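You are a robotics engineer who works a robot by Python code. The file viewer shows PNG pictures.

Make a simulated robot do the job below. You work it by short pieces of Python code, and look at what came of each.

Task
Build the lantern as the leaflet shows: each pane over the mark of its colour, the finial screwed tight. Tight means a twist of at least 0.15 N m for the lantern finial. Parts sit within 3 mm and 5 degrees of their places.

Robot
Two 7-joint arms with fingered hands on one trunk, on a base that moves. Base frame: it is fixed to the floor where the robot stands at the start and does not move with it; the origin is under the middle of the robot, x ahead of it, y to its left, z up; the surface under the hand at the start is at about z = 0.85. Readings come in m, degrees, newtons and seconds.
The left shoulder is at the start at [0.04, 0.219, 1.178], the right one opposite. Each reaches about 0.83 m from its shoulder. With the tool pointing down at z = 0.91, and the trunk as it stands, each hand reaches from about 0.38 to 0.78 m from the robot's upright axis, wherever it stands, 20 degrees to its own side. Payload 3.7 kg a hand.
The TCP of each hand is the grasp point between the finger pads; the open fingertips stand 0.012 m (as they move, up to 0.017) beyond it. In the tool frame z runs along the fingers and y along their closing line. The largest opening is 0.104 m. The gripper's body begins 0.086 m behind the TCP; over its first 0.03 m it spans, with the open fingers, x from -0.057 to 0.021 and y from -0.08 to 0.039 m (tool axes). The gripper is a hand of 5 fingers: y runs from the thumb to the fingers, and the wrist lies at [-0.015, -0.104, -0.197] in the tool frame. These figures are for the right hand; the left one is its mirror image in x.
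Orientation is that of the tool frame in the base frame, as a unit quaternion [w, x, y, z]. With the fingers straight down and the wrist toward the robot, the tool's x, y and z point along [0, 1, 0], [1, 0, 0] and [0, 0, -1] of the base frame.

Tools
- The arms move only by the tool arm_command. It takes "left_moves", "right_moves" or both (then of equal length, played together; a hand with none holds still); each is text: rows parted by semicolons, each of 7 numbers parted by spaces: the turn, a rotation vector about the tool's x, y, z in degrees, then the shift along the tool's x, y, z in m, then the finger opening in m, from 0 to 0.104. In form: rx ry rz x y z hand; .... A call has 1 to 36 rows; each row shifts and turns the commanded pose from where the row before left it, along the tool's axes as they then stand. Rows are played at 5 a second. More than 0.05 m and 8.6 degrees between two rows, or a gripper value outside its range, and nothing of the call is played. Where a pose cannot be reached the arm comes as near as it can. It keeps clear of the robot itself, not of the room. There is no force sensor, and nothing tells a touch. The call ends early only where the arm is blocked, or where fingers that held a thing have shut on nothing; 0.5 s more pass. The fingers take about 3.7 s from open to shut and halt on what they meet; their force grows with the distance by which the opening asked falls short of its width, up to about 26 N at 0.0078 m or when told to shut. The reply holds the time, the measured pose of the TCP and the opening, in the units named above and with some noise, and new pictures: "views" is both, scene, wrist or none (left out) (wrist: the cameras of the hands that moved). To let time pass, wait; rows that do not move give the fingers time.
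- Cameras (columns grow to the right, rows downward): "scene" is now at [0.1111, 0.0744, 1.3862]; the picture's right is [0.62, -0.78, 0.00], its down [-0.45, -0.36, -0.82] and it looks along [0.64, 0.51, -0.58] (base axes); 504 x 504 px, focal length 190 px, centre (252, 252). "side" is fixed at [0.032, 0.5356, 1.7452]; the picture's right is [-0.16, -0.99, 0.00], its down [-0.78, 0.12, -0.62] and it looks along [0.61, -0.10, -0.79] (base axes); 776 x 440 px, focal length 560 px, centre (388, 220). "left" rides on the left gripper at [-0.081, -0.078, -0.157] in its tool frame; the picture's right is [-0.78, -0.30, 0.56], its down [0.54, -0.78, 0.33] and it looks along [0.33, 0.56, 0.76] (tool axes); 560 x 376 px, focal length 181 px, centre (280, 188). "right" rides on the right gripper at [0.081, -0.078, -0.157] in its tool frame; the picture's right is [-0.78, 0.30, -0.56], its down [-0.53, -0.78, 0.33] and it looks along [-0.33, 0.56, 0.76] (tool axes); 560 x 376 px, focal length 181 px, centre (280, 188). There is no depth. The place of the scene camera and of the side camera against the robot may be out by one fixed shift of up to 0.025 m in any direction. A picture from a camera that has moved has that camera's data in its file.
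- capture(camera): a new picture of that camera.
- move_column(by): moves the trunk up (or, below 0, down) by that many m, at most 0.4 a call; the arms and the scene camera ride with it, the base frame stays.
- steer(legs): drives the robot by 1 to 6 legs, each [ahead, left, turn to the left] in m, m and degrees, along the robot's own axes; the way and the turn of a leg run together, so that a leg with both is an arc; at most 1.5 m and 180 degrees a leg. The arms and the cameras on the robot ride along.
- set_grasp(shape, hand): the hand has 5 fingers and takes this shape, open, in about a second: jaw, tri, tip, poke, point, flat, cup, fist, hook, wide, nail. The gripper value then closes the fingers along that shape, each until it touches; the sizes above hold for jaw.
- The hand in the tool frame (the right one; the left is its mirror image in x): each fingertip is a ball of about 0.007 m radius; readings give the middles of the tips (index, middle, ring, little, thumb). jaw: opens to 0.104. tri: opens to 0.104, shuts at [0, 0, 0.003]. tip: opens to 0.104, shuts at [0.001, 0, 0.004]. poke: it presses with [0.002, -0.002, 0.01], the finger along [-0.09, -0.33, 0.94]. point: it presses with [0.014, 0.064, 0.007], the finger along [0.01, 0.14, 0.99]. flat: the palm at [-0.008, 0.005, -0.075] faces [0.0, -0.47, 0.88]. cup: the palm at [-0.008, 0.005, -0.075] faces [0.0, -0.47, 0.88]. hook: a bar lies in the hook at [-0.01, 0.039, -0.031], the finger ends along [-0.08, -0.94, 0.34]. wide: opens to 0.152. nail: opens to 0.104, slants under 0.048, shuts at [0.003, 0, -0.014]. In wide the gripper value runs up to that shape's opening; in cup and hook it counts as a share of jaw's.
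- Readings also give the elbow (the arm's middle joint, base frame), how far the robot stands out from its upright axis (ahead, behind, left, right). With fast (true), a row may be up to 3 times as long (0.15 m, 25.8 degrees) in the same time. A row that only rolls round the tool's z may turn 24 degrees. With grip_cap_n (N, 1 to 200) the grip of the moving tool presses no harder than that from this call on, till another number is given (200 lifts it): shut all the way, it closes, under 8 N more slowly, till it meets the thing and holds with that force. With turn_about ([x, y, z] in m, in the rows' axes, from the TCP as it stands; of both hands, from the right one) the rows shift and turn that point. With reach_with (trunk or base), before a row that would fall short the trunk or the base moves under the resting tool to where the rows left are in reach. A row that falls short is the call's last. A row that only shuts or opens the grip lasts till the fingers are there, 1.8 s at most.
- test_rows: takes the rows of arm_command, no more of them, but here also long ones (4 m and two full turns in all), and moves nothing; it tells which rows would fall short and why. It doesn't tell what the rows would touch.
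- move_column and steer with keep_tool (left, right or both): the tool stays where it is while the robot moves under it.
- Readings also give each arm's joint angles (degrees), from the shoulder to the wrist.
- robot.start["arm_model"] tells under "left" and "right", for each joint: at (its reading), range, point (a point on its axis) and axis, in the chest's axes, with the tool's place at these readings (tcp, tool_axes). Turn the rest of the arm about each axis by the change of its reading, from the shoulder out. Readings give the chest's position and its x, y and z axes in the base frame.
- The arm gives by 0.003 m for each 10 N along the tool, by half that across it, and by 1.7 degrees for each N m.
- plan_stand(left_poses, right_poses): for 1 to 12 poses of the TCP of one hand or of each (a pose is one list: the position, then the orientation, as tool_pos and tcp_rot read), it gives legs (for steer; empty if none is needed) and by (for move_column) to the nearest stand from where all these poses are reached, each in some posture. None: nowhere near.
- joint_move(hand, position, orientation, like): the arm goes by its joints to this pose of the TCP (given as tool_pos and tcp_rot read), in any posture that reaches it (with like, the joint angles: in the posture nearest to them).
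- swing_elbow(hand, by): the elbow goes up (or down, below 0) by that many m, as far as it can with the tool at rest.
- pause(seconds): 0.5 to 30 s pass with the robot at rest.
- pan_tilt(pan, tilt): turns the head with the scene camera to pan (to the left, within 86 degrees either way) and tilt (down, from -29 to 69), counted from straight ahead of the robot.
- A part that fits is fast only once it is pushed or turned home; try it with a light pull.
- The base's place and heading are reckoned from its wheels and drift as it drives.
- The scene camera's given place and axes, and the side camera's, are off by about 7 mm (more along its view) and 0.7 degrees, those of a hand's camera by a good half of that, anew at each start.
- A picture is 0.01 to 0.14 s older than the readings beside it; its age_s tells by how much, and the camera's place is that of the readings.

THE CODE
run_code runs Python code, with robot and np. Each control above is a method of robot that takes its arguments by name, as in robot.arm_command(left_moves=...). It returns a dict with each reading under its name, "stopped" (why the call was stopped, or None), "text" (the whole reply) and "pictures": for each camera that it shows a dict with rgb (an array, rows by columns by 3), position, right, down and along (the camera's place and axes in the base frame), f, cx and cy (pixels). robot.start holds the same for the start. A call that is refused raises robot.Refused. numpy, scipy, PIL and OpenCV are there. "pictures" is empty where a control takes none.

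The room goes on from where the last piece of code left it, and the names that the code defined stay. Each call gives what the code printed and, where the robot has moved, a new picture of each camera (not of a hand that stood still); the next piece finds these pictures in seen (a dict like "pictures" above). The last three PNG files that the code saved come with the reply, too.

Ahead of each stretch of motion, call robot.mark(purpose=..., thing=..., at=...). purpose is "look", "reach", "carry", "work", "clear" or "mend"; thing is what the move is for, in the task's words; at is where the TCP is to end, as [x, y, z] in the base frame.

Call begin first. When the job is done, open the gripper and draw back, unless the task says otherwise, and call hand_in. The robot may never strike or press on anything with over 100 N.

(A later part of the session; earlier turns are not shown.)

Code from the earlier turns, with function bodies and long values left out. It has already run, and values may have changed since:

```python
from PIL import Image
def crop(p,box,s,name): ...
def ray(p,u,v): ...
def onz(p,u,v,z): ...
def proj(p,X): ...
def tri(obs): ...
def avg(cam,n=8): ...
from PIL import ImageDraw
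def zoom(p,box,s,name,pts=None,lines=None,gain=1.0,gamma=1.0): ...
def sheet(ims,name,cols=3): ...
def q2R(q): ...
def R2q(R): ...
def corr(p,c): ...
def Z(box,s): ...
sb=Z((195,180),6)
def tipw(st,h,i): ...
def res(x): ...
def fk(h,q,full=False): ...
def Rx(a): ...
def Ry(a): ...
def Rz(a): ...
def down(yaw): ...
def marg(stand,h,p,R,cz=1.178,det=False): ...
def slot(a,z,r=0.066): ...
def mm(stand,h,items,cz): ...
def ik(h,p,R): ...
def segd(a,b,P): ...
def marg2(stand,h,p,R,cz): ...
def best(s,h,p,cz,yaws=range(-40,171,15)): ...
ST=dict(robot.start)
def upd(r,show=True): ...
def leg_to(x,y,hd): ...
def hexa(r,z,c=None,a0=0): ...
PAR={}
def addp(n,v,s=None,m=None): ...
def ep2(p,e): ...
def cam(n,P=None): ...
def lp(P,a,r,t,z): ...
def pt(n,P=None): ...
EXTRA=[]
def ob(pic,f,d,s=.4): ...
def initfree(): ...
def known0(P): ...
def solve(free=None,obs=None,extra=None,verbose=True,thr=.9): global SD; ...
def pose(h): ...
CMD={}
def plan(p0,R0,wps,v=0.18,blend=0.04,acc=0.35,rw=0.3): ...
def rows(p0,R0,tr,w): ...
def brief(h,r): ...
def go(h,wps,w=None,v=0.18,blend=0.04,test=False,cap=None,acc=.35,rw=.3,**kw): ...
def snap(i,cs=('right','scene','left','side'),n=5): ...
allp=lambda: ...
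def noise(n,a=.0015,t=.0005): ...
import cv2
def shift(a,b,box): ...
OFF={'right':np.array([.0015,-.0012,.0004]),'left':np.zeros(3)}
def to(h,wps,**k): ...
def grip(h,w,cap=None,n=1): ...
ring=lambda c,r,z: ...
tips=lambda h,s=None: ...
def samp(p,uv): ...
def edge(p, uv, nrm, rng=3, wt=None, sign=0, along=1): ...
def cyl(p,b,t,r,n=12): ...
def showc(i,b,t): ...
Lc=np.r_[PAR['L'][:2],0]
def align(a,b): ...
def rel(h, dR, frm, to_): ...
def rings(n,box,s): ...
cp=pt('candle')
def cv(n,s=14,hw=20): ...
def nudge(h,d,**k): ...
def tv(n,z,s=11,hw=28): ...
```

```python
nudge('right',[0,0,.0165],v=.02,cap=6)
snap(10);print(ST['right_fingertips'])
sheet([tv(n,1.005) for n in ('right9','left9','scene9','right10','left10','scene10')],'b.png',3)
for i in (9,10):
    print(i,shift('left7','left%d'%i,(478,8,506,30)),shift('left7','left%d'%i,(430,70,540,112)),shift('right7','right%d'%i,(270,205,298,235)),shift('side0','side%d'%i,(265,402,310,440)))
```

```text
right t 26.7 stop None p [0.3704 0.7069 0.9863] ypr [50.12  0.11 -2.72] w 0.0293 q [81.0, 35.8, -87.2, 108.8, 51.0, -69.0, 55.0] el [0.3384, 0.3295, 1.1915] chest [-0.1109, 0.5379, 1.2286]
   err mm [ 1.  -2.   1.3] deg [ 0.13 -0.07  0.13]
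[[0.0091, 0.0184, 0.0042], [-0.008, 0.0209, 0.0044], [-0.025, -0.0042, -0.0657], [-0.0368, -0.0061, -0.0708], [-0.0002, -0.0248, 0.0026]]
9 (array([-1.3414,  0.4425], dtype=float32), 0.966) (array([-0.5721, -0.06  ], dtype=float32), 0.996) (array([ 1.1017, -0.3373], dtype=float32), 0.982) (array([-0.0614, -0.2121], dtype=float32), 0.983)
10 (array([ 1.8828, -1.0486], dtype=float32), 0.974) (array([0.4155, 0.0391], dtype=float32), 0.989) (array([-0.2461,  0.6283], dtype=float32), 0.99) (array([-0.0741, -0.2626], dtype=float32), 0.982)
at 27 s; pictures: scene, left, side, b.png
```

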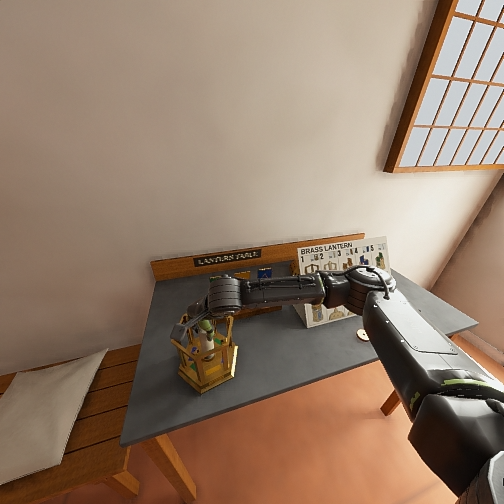

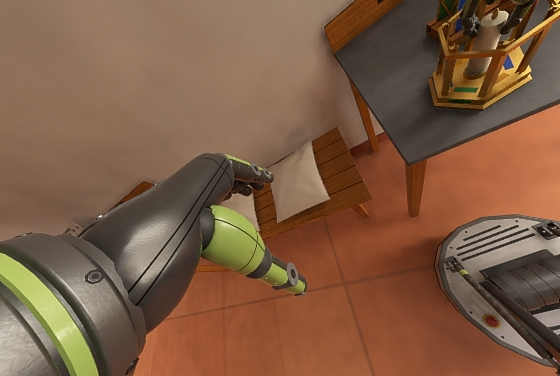

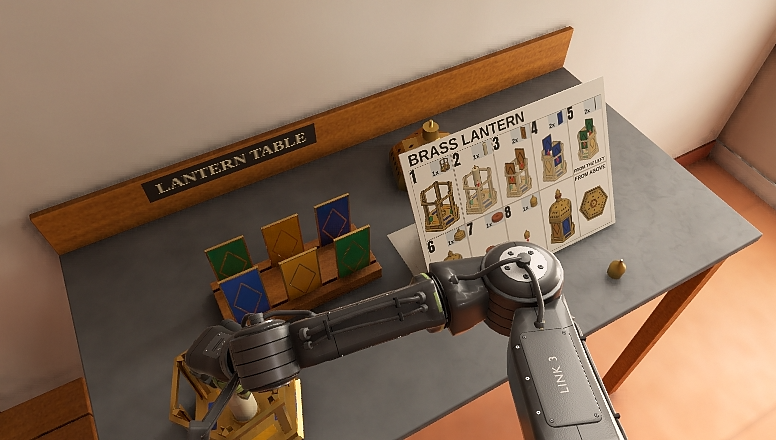

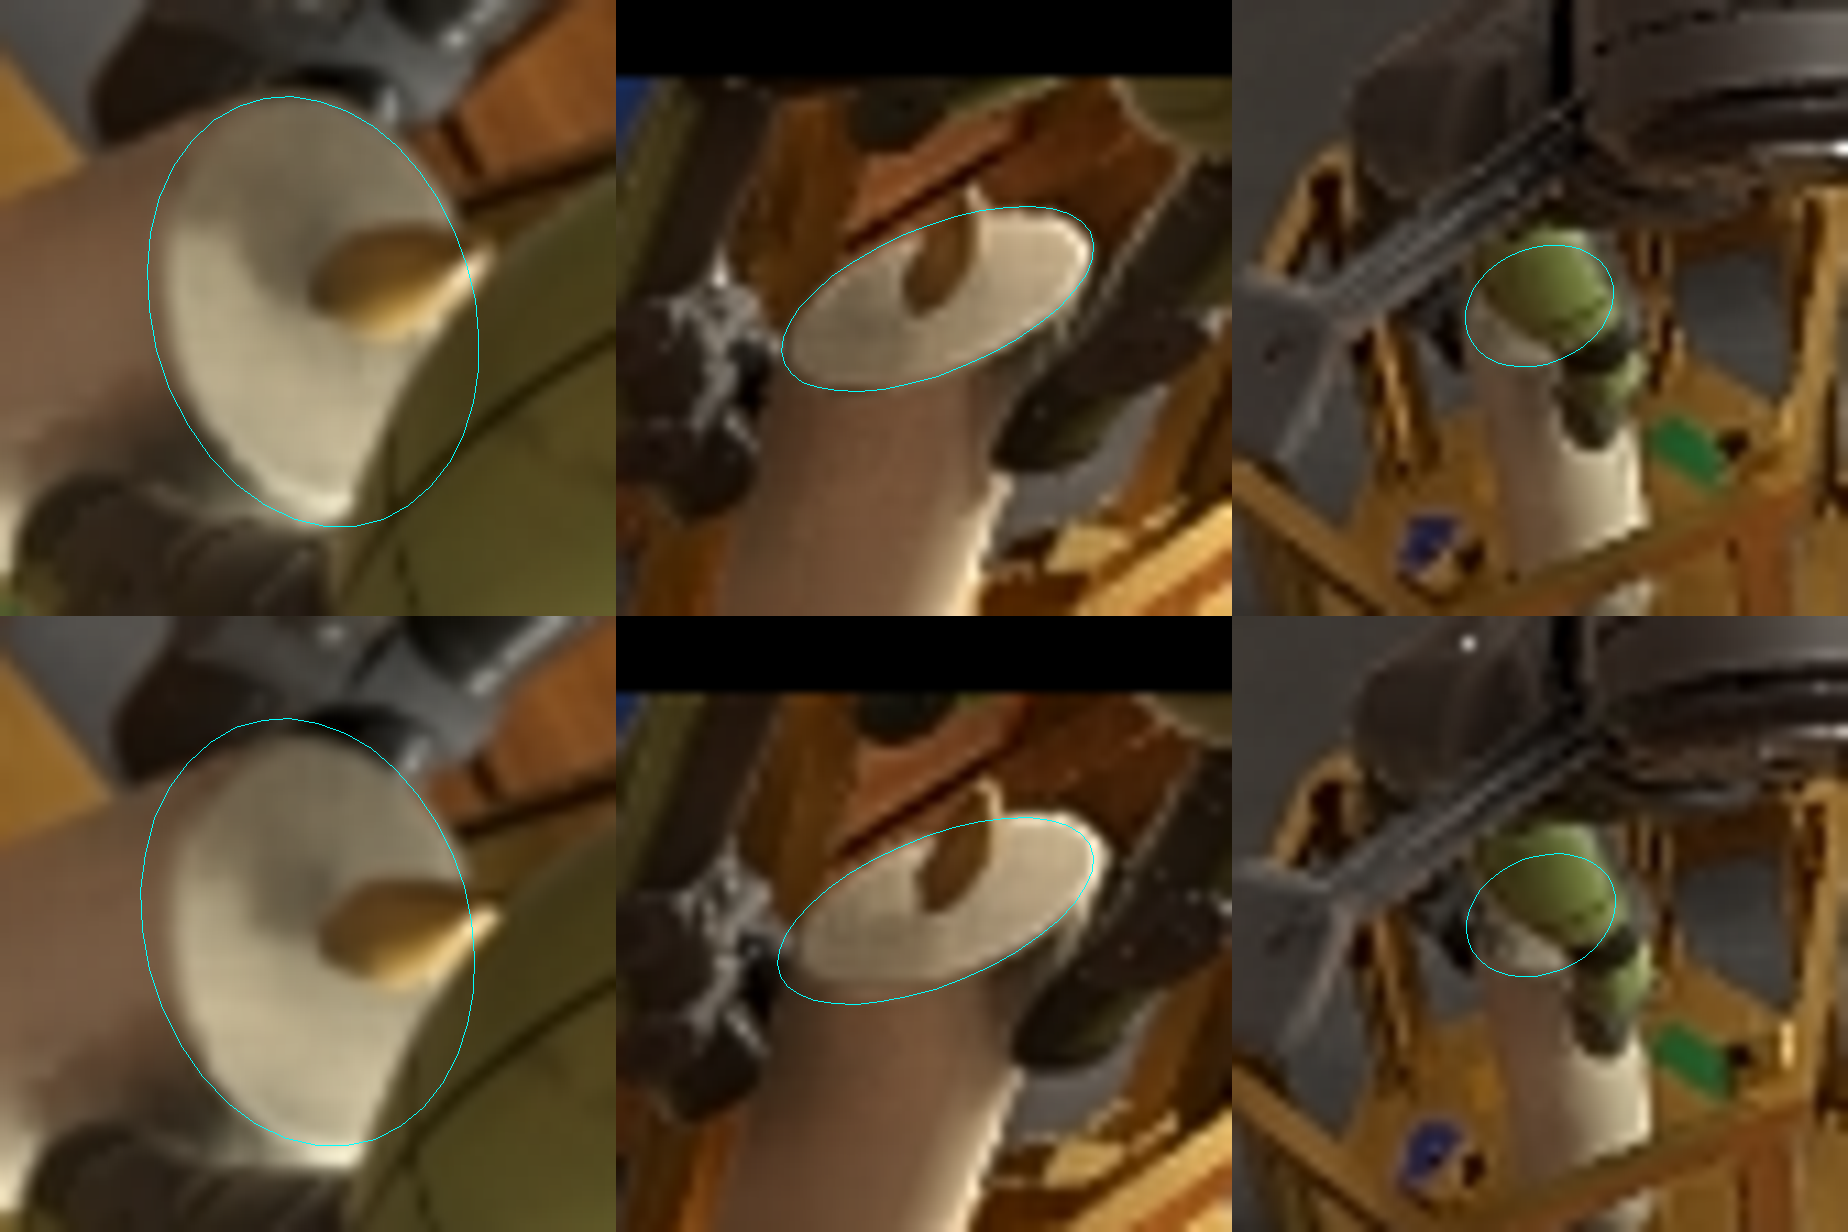

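```python
robot.mark(purpose='clear',thing='candle',at=[float(Lc[0]),float(Lc[1]),1.05])
nudge('right',[-.0005,.001,-.001],v=.01)
grip('right',.048)
pan={k:(pt(k+'L')+pt(k+'R'))/2 for k in ['bg','ba','bb','fb','fa','fg']}
for k in pan:
    d=pt(k+'L')-pt(k+'R');print(k,pan[k],np.linalg.norm(d[:2]),np.degrees(np.arctan2(d[1],d[0]))-90)
d=pan['fb']-pan['fg']+pan['bg']-pan['bb'];RA=np.degrees(np.arctan2(d[1],d[0]))-90;print(RA)
robot.mark(purpose='reach',thing='amber pane',at=[float(pan['fa'][0]),float(pan['fa'][1]),1.001])
OFF['right']=np.array([.0008,-.001,.001])
p0,R0=CMD['right'];p0=p0+OFF['right']
to('right',[(p0+[0,0,.08],R0),([*pan['fa'][:2],1.04],down(RA))],w=lambda i,n:.048 if i<5 else .028,blend=.025)
snap(11)
zoom(cam('right11'),(170,120,400,320),6,'a.png',pts=allp()+tips('right'),gamma=.8)
f=lambda c:cyl(cam(c+'11'),Lc+[0,0,.882],Lc+[0,0,1.004],.0187)
sheet([zoom(cam('scene11'),(180,310,240,370),10,None,lines=f('scene'),gamma=.7),zoom(cam('left11'),(450,0,540,90),7,None,lines=f('left'),gamma=.7),zoom(cam('side11'),(200,360,275,435),8,None,lines=f('side'),gamma=.7)],'b.png',3)
```

```text
right t 27.1 stop None p [0.3694 0.7069 0.9868] ypr [50.12 -0.04 -2.79] w 0.0293 q [80.9, 35.7, -87.2, 108.8, 50.8, -69.0, 55.1] el [0.3405, 0.3301, 1.1851] chest [-0.1111, 0.5378, 1.2286]
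   err mm [ 0.5 -3.   2.8] deg [ 0.2  -0.22  0.13]
right t 28.4 stop None p [0.3696 0.7075 0.9851] ypr [50.12  0.   -2.68] w 0.0486 q [80.8, 35.6, -87.2, 108.6, 50.8, -68.9, 55.0] el [0.3405, 0.3301, 1.1851] chest [-0.1111, 0.5378, 1.2286]
   err mm [ 0.7 -2.4  1.1] deg [ 0.23 -0.11  0.13]
   tips [[0.0086, 0.0305, 0.0038], [-0.0094, 0.0318, 0.0036], [-0.025, -0.0068, -0.0592], [-0.0368, -0.0085, -0.0648], [0.0001, -0.0322, 0.0031]]
bg [0.6066 0.7133 1.0034] 0.06512466751251024 18.01353455172388
ba [0.6362 0.6205 1.0057] 0.06526786301705381 16.974081930688413
bb [0.6683 0.5291 1.0041] 0.06499007647175746 16.706430324168295
fb [0.5398 0.6905 1.0058] 0.06506731697237754 18.111885914533715
fa [0.5605 0.5956 1.0054] 0.06584079626964985 17.002775387843982
fg [0.5924 0.5035 1.0046] 0.06534192186801423 16.500761649211043
17.129607778995606
right t 31.1 stop None p [0.5595 0.5944 1.0407] ypr [17.25 -0.23 -0.12] w 0.0258 q [86.6, 44.0, -82.6, 84.6, 57.7, -71.5, 54.0] el [0.3312, 0.2878, 1.2161] chest [-0.1112, 0.5372, 1.2263]
   err mm [-0.2 -2.2  1.7] deg [-0.04 -0.25  0.12]
at 31 s; pictures: scene, right, side, a.png, b.png
```

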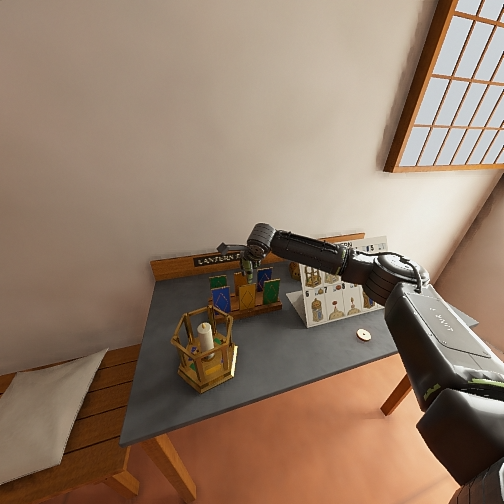

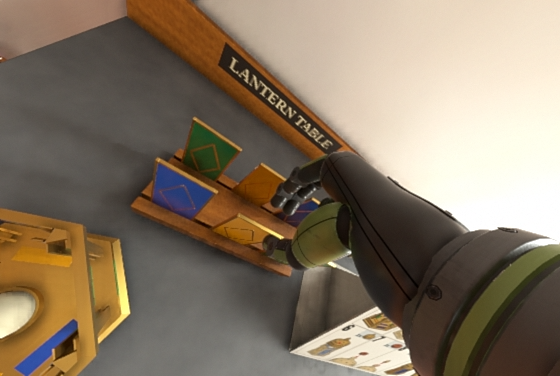

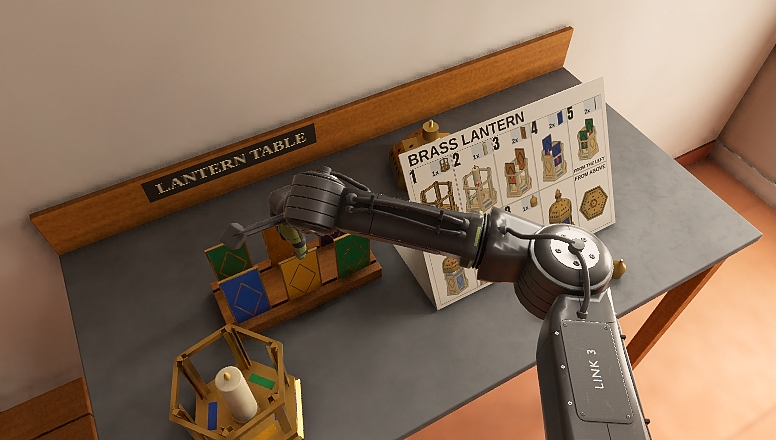

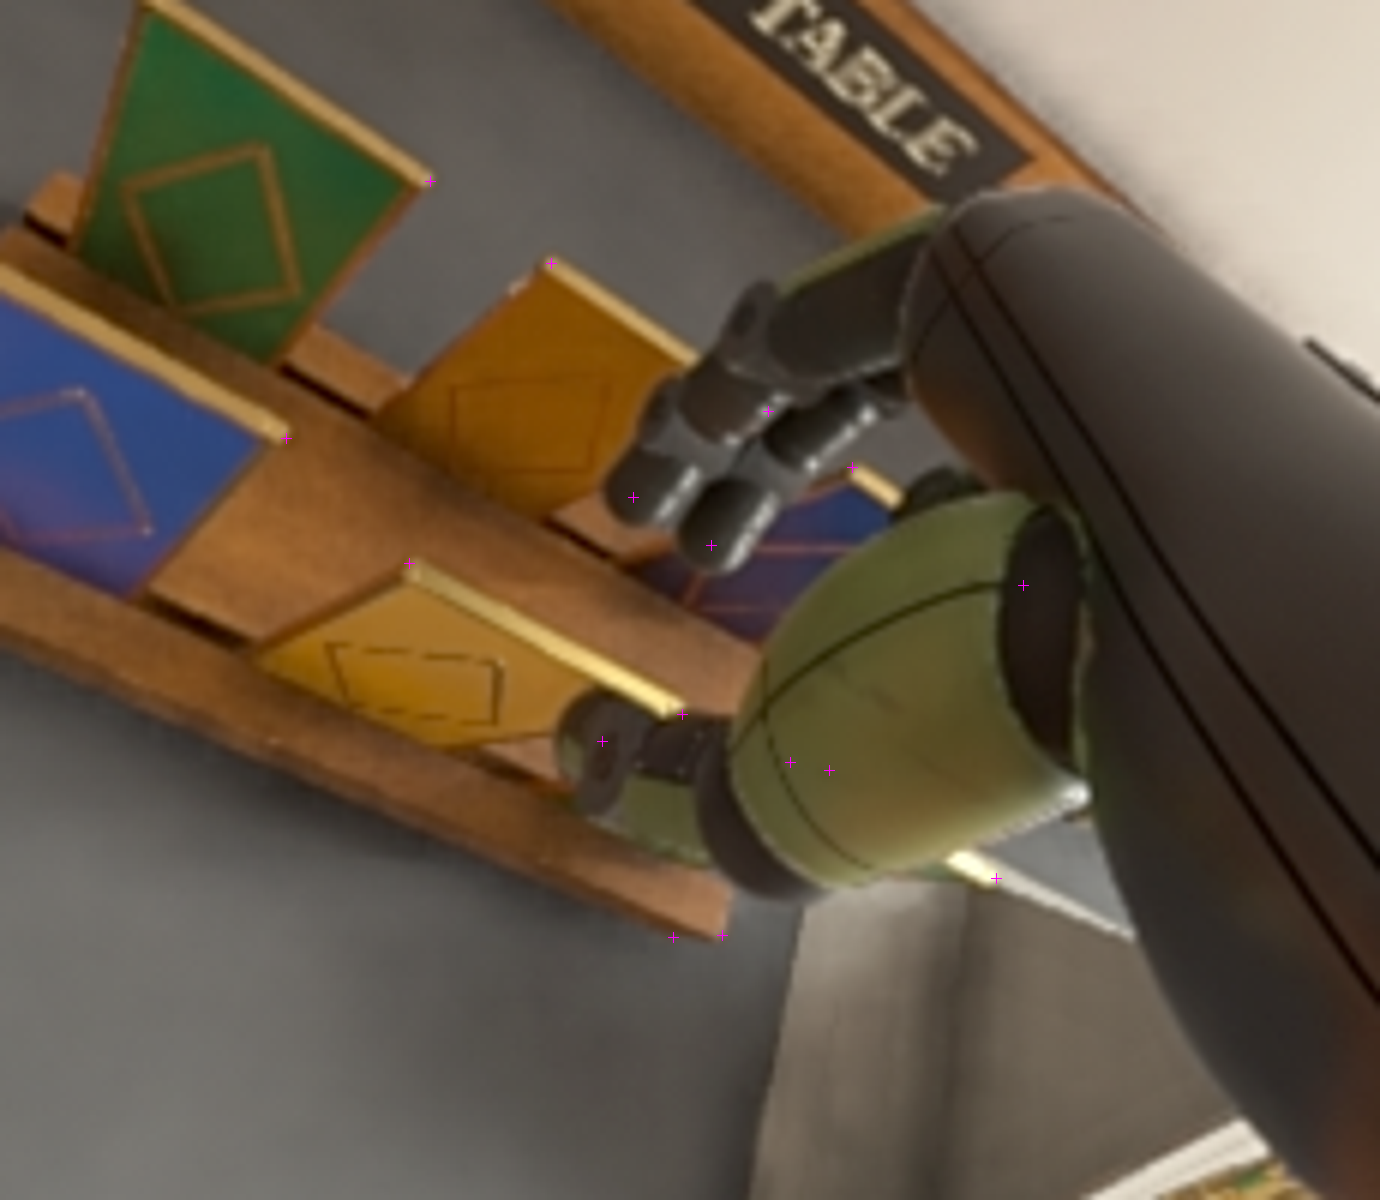

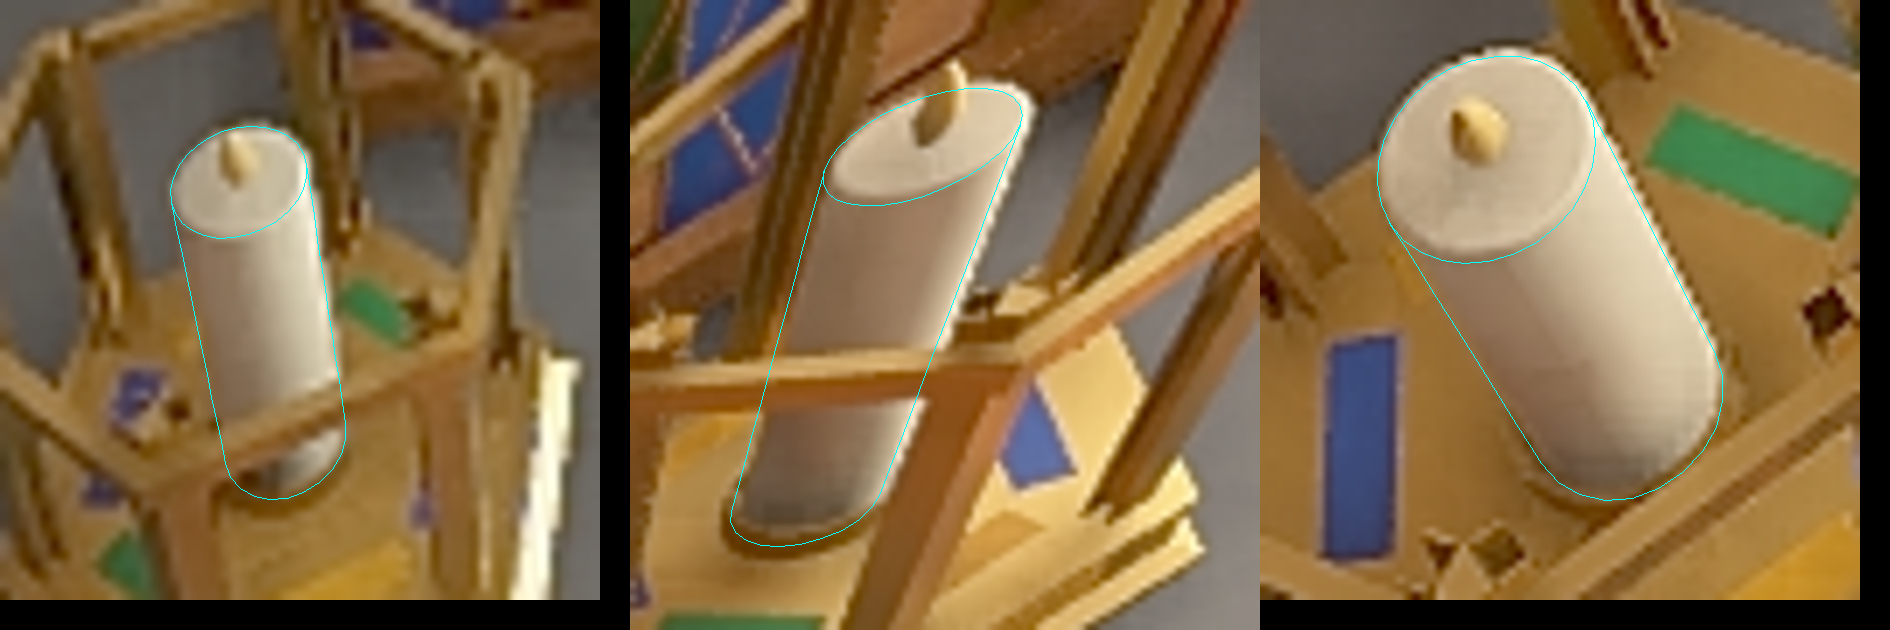

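```python
ob('right11',Z((170,120),6),{'bgR':(430,182),'fbR':(288,433),'baL':(550,262),'faL':(411,568),'faR':(683,714),'bbL':(853,470),'fgR':(993,880),'rackT':(722,940)},.4)
ob('right11',None,{'lBL':(289.7,351)},.7)
noise('right11')
PK=['bg','ba','bb','fb','fa','fg']
EXTRA.append(lambda P:(lambda z:(z-z.mean())/.0003)(np.array([P['p_'+k+s][2] for k in PK for s in 'LR'])))
solve()
for k in ('right','L','Lg'): print(k,PAR[k],SD[k])
pan={k:(pt(k+'L')+pt(k+'R'))/2 for k in PK}
F=np.array([onz(cam('side0'),*sb(*p),pt('rackT')[2]) for p in [(462,762),(556,724),(768,628),(855,592),(1052,498),(1085,485)]])
B=np.array([onz(cam('side0'),*sb(*p),pt('rackT')[2]) for p in [(108,668),(148,655),(390,552),(460,525)]])
d=F[0]-F[-1];RA=np.degrees(np.arctan2(d[1],d[0]))-90;RU=Rz(RA)[:,0];print(RA,F@RU,B@RU)
for k in pan:
    d=pt(k+'L')-pt(k+'R');print(k,pan[k],round(pan[k]@RU,4),np.linalg.norm(d[:2]),np.degrees(np.arctan2(d[1],d[0]))-90)
UF,UB=(F@RU).mean(),(B@RU).mean()
def gpos(k):
    g=pan[k]+RU*((UF if k[0]=='f' else UB)-pan[k]@RU)*.6
    return g+down(RA)@[.0005,0,0]-[0,0,.005]
OFF['right']=np.array([.0003,-.0017,.0012])
to('right',[(gpos('fa'),down(RA))],v=.06)
grip('right',0,cap=14)
snap(12)
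sheet([zoom(cam('right12'),(210,170,340,280),7,None,pts=[pt('faL'),pt('faR')]+tips('right'),gamma=.8),zoom(cam('side12'),(255,215,345,310),8,None,pts=[pt('faL'),pt('faR')]+tips('right'),gamma=.7)],'a.png',2)
```

```text
cost 90.7042073886595 514
  big side0 lBL [-1.1  0.1]
  big scene1 rail3 [-1.1  0.4]
  big scene1 rail1 [-1.1  0.8]
  big left1 floor3 [ 1.1 -0.3]
  big right2 rail3 [ 0.  -0.9]
  big right3 rail5 [0. 1.]
  big right3 bgL [ 0.3 -1.2]
right [-0.0021 -0.0017  0.0064  0.0008 -0.001   0.0011] [0.0019 0.0017 0.0019 0.0013 0.0013 0.0017]
L [ 0.3691  0.7059 -0.6847] [0.0012 0.0011 0.1344]
Lg [0.088  1.0045 0.0895 0.8797 0.0974 0.8574 0.0445 0.058  0.0219] [0.0002 0.0019 0.0005 0.002  0.0003 0.002  0.0003 0.0003 0.0002]
18.504391622130598 [0.7259 0.7247 0.7252 0.7244 0.7265 0.7259] [0.8059 0.8046 0.8049 0.804 ]
bg [0.6052 0.7127 1.0053] 0.8001 0.06479259554126203 19.14634513606002
ba [0.6366 0.6208 1.0053] 0.8008 0.06544015551596212 18.390371165772564
bb [0.6673 0.5291 1.0053] 0.8007 0.06542972076115737 18.131585223502128
fb [0.5405 0.6909 1.0054] 0.7319 0.06511788621940529 18.80502114066185
fa [0.5605 0.5954 1.0054] 0.7205 0.06581432887228984 18.237872395098492
fg [0.5917 0.5034 1.0053] 0.7209 0.06540845519527078 17.761038022220063
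right t 32.4 stop None p [0.5631 0.5974 1.0007] ypr [18.55  0.09 -0.07] w 0.0258 q [83.5, 43.6, -85.2, 83.2, 56.0, -66.2, 54.6] el [0.3315, 0.2887, 1.2039] chest [-0.111, 0.5373, 1.2264]
   err mm [ 0.2 -1.1  1.5] deg [-0.09  0.07  0.05]
right t 34.3 stop None p [0.5627 0.5977 1.0008] ypr [18.55  0.09 -0.07] w 0.0002 q [83.5, 43.6, -85.1, 83.3, 55.9, -66.1, 54.7] el [0.3315, 0.2887, 1.2039] chest [-0.1111, 0.5374, 1.2264]
   err mm [-0.2 -0.8  1.6] deg [-0.09  0.07  0.05]
   tips [[0.0074, 0.0062, 0.005], [-0.0093, 0.0064, 0.0039], [-0.0234, -0.0071, -0.0604], [-0.0343, -0.0078, -0.0671], [-0.0001, -0.0072, 0.0031]]
at 34 s; pictures: scene, right, side, a.png
```

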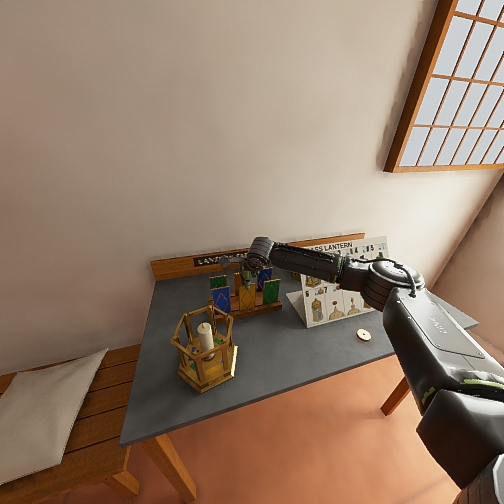

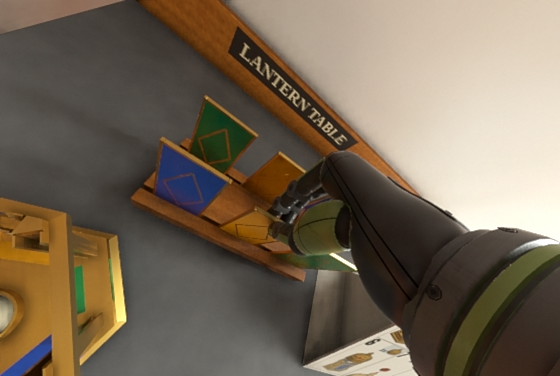

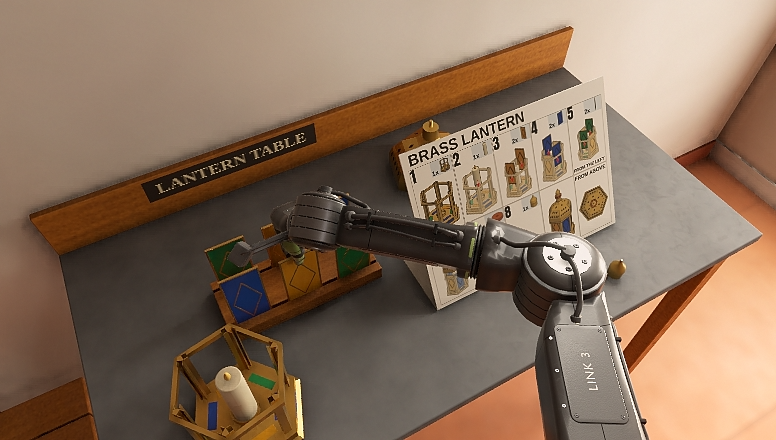

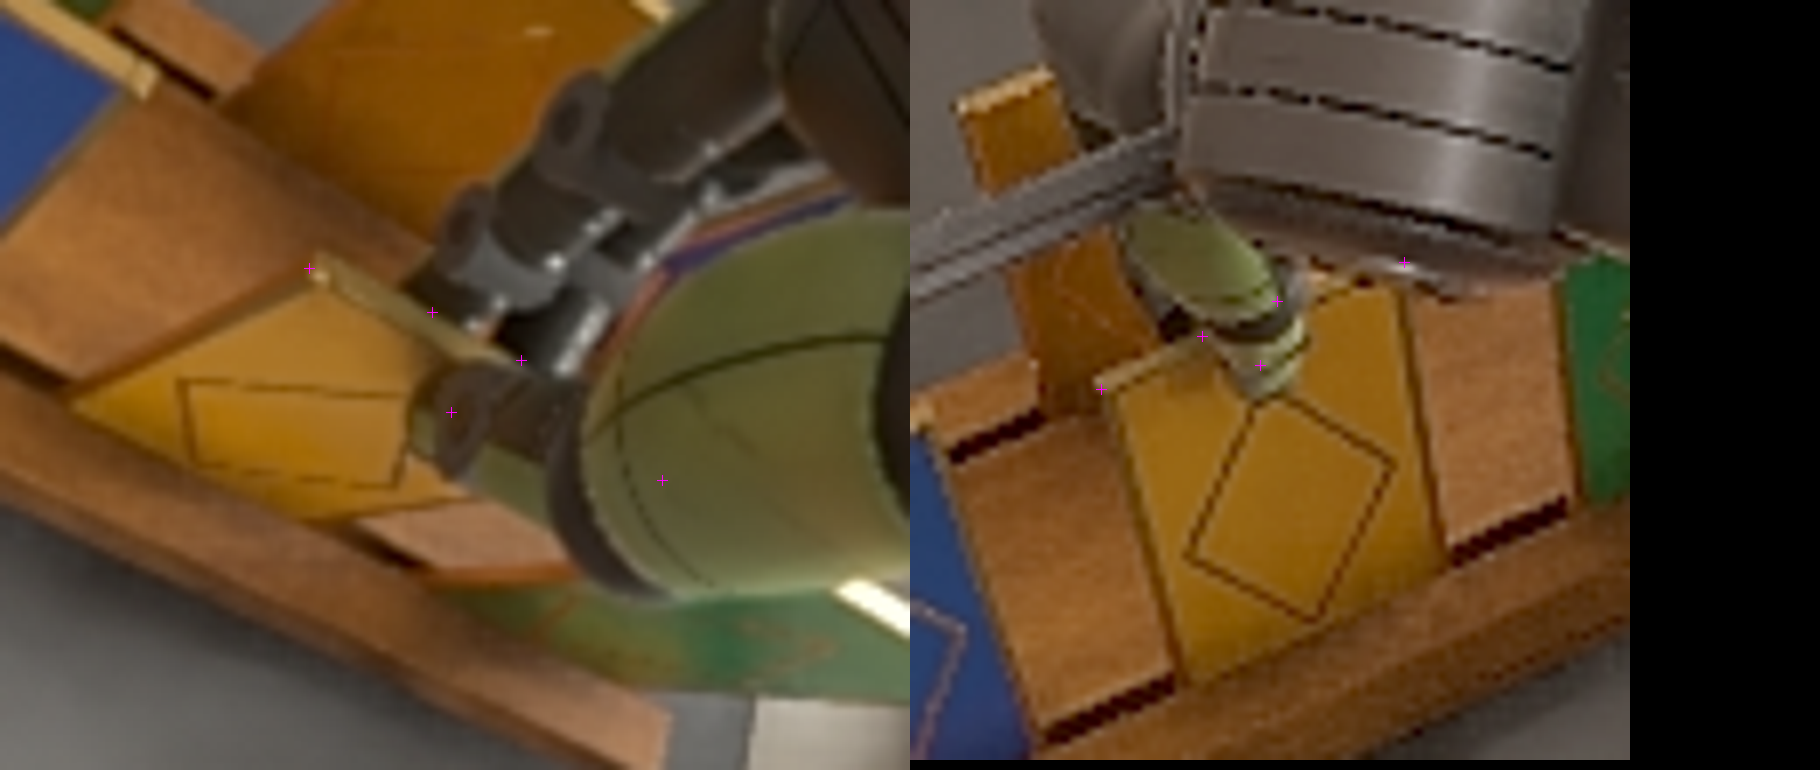

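```python
def onplane(p,u,v,n,d):
    o,r=ray(p,u,v);return o+r*(d-o@n)/(r@n)
f=Z((255,215),8)
for q in [(275,555),(485,465),(408,622)]: print(onplane(cam('side12'),*f(*q),RU,.7225))
def ortho(n,c,ex,ey,hw,hh,res=.00012,lines=None,gamma=.75,grid=None):
    p=cam(n) if isinstance(n,str) else n
    xs=np.arange(-hw,hw,res)+res/2;ys=np.arange(hh,-hh,-res)-res/2
    X=np.array(c)+xs[None,:,None]*np.array(ex)+ys[:,None,None]*np.array(ey);uv=proj(p,X).astype(np.float32)-.5
    a=cv2.remap(p['rgb'],uv[...,0],uv[...,1],cv2.INTER_CUBIC);a=((a/255.)**gamma*255).astype(np.uint8)
    im=Image.fromarray(a);d=ImageDraw.Draw(im)
    for L in lines or []: d.line([((x+hw)/res,(hh-y)/res) for x,y in L],fill=(0,255,255))
    if isinstance(n,str): d.text((3,3),n,fill=(255,255,255))
    return im
def slotview(n,a,z,r0=.065,hw=.034,ht=.0025):
    er=Rz(a+PAR['L'][2])[:,0];et=Rz(a+PAR['L'][2])[:,1]
    return ortho(n,lp(PAR,a,r0,0,z),-et,er,.05,.018,res=.00011,lines=[[(-hw,-ht),(hw,-ht),(hw,ht),(-hw,ht),(-hw,-ht)]])
sheet([slotview(n,a,1.011) for n,a in [('side0',30),('side0',210),('side0',270),('side0',330),('right6',210),('right6',270),('right11',330),('right12',330),('right7',210),('right2',270)]],'a.png',2)
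zoom(cam('right11'),(0,200,140,376),8,'b.png',gamma=.8)
```

```text
[0.5545 0.6195 0.9335]
[0.57   0.5734 0.9329]
[0.5624 0.596  0.886 ]
at 34 s; pictures: a.png, b.png
```

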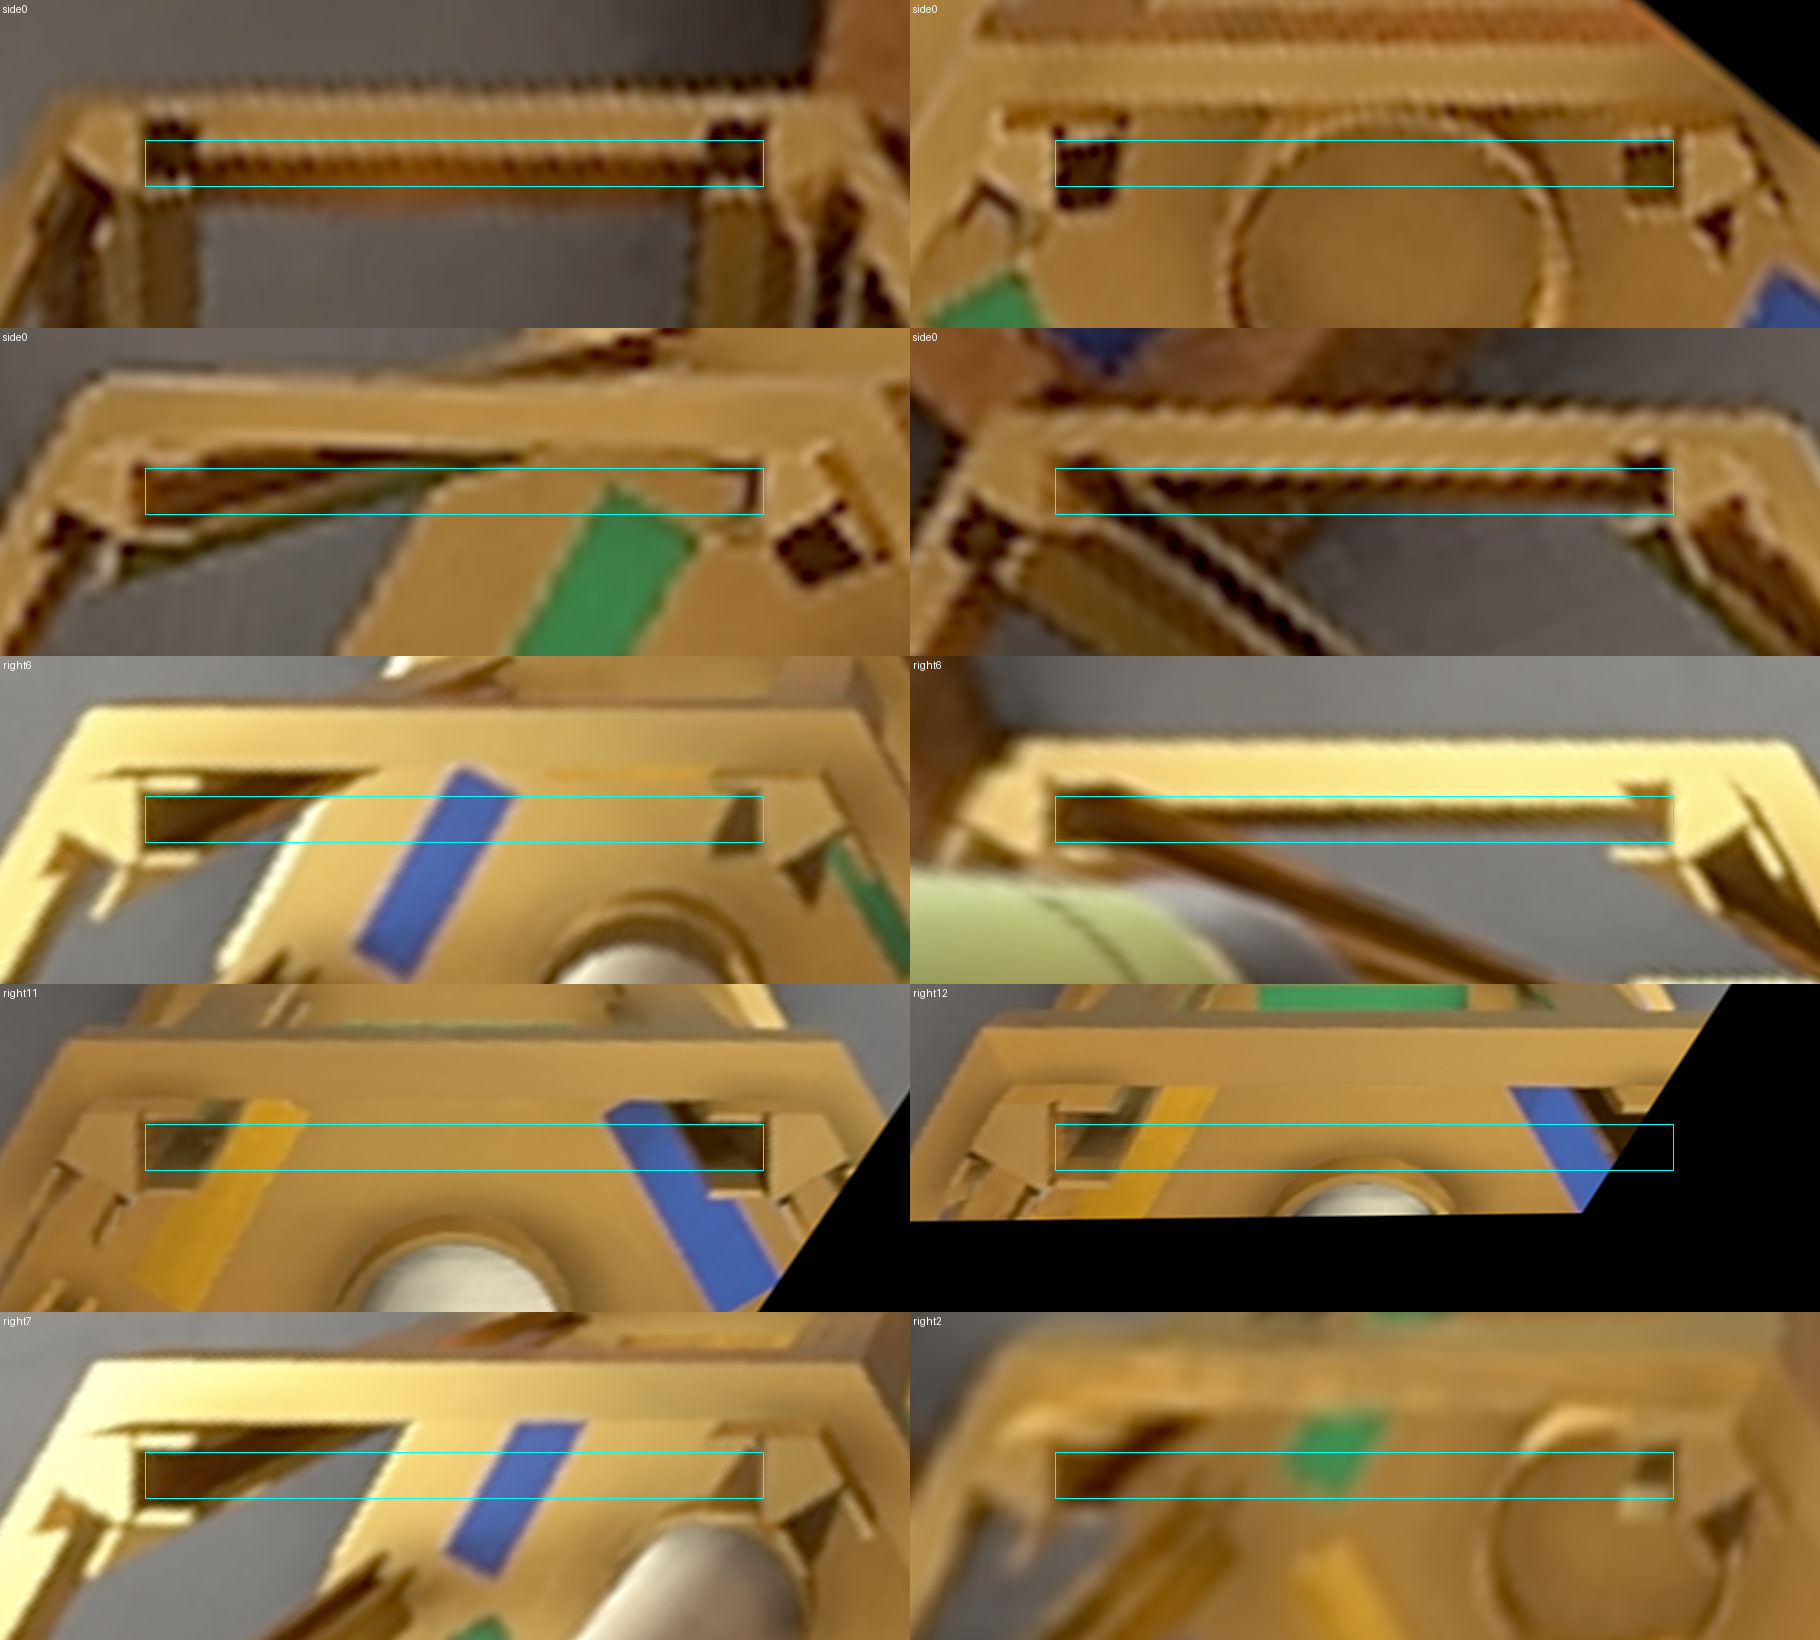

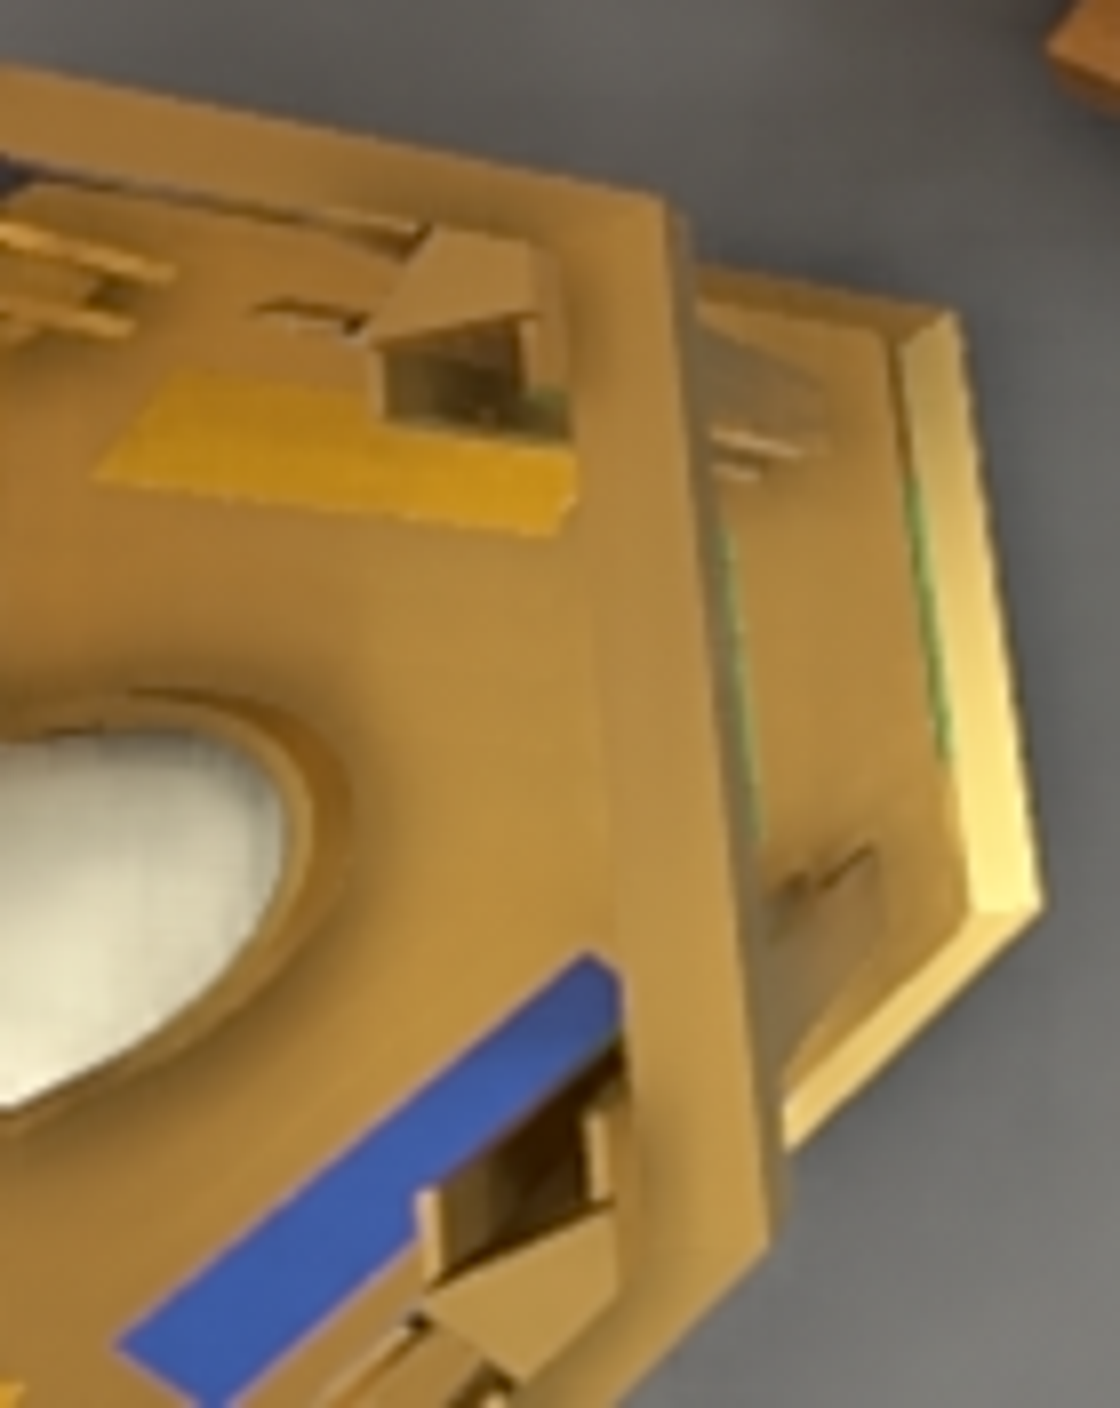

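```python
PH=.144;PW=.0653;PTH=.0042;RS=.0648;ZM=1.0135
def slotpose(a):
    yaw=(a+PAR['L'][2]+60)%180-60
    return lp(PAR,a,RS,0,0),yaw
DZ=ST['right_tool_pos'][2]-(pan['fa'][2]-PH);print(DZ)
c,yaw=slotpose(30)
robot.mark(purpose='carry',thing='amber pane',at=[float(c[0]),float(c[1]),1.019])
p0,R0=CMD['right'];p0=p0+OFF['right'];RV=Rz(RA)[:,1]
to('right',[(p0+[0,0,.07],R0),(p0-RU*.025+RV*.02+[0,0,.175],down(RA+2)),(c+[0,0,1.18],down(yaw)),(c+[0,0,ZM+.011+DZ],down(yaw))],blend=[.03,.04,.02])
snap(13);print(ST['right_fingertips'])
def panelines(c,R,faces=(-1,)):
    # c: bottom centre, R columns: width dir, normal, up
    return [[c+R@[sx*PW/2,f*PTH/2,sz*PH] for sx,sz in ((-1,0),(1,0),(1,1),(-1,1),(-1,0))] for f in faces]+[[c+R@[sx*.0243,-PTH/2,PH/2+sz*.047] for sx,sz in ((-1,0),(0,1),(1,0),(0,-1),(-1,0))]]
def Rp(yaw): return Rz(yaw-90)
def mouth(a): return [lp(PAR,a,RS+dr,t,ZM) for dr,t in ((-.0038,-.034),(.0038,-.034),(.0038,.034),(-.0038,.034),(-.0038,-.034))]
def autoz(n,P,lines,size=800,pad=8,**k):
    p=cam(n);uv=proj(p,np.array(P));lo=np.floor(uv.min(0)-pad).astype(int);hi=np.ceil(uv.max(0)+pad).astype(int)
    s=int(size/max(hi-lo)*2)/2;box=(int(lo[0]),int(lo[1]),int(hi[0]),int(hi[1]));print(n,box,s)
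    return zoom(p,box,s,None,lines=lines,**k)
def showp(i,c,R,a,name='a.png',cs=('right','scene','side')):
    ls=panelines(c,R)+[mouth(a),hexa(PAR['Lg'][0],PAR['Lg'][1],PAR['L'],PAR['L'][2])]
    sheet([autoz(k+str(i),ls[0]+ls[2],ls,gamma=.75) for k in cs],name,2)
pc=pose('right')[0]-[0,0,DZ]
showp(13,pc,Rp(yaw),30)
```

```text
0.1393853074320034
right t 37.6 stop None p [0.4255 0.7382 1.1661] ypr [29.23 -0.31 -0.08] w 0.0002 q [100.0, 25.0, -78.8, 88.9, 66.0, -87.4, 60.2] el [0.3381, 0.3874, 1.2819] chest [-0.1092, 0.5374, 1.227]
   err mm [ 0.2 -1.1  3.4] deg [ 0.08 -0.31 -0.08]
[[0.0091, 0.005, 0.0041], [-0.0093, 0.0064, 0.0039], [-0.0243, -0.004, -0.0662], [-0.0371, -0.005, -0.0711], [-0.0001, -0.0072, 0.0031]]
right13 (200, 198, 311, 259) 7.0
scene13 (169, 256, 218, 323) 11.5
side13 (137, 264, 235, 368) 7.5
at 38 s; pictures: scene, right, side, a.png
```

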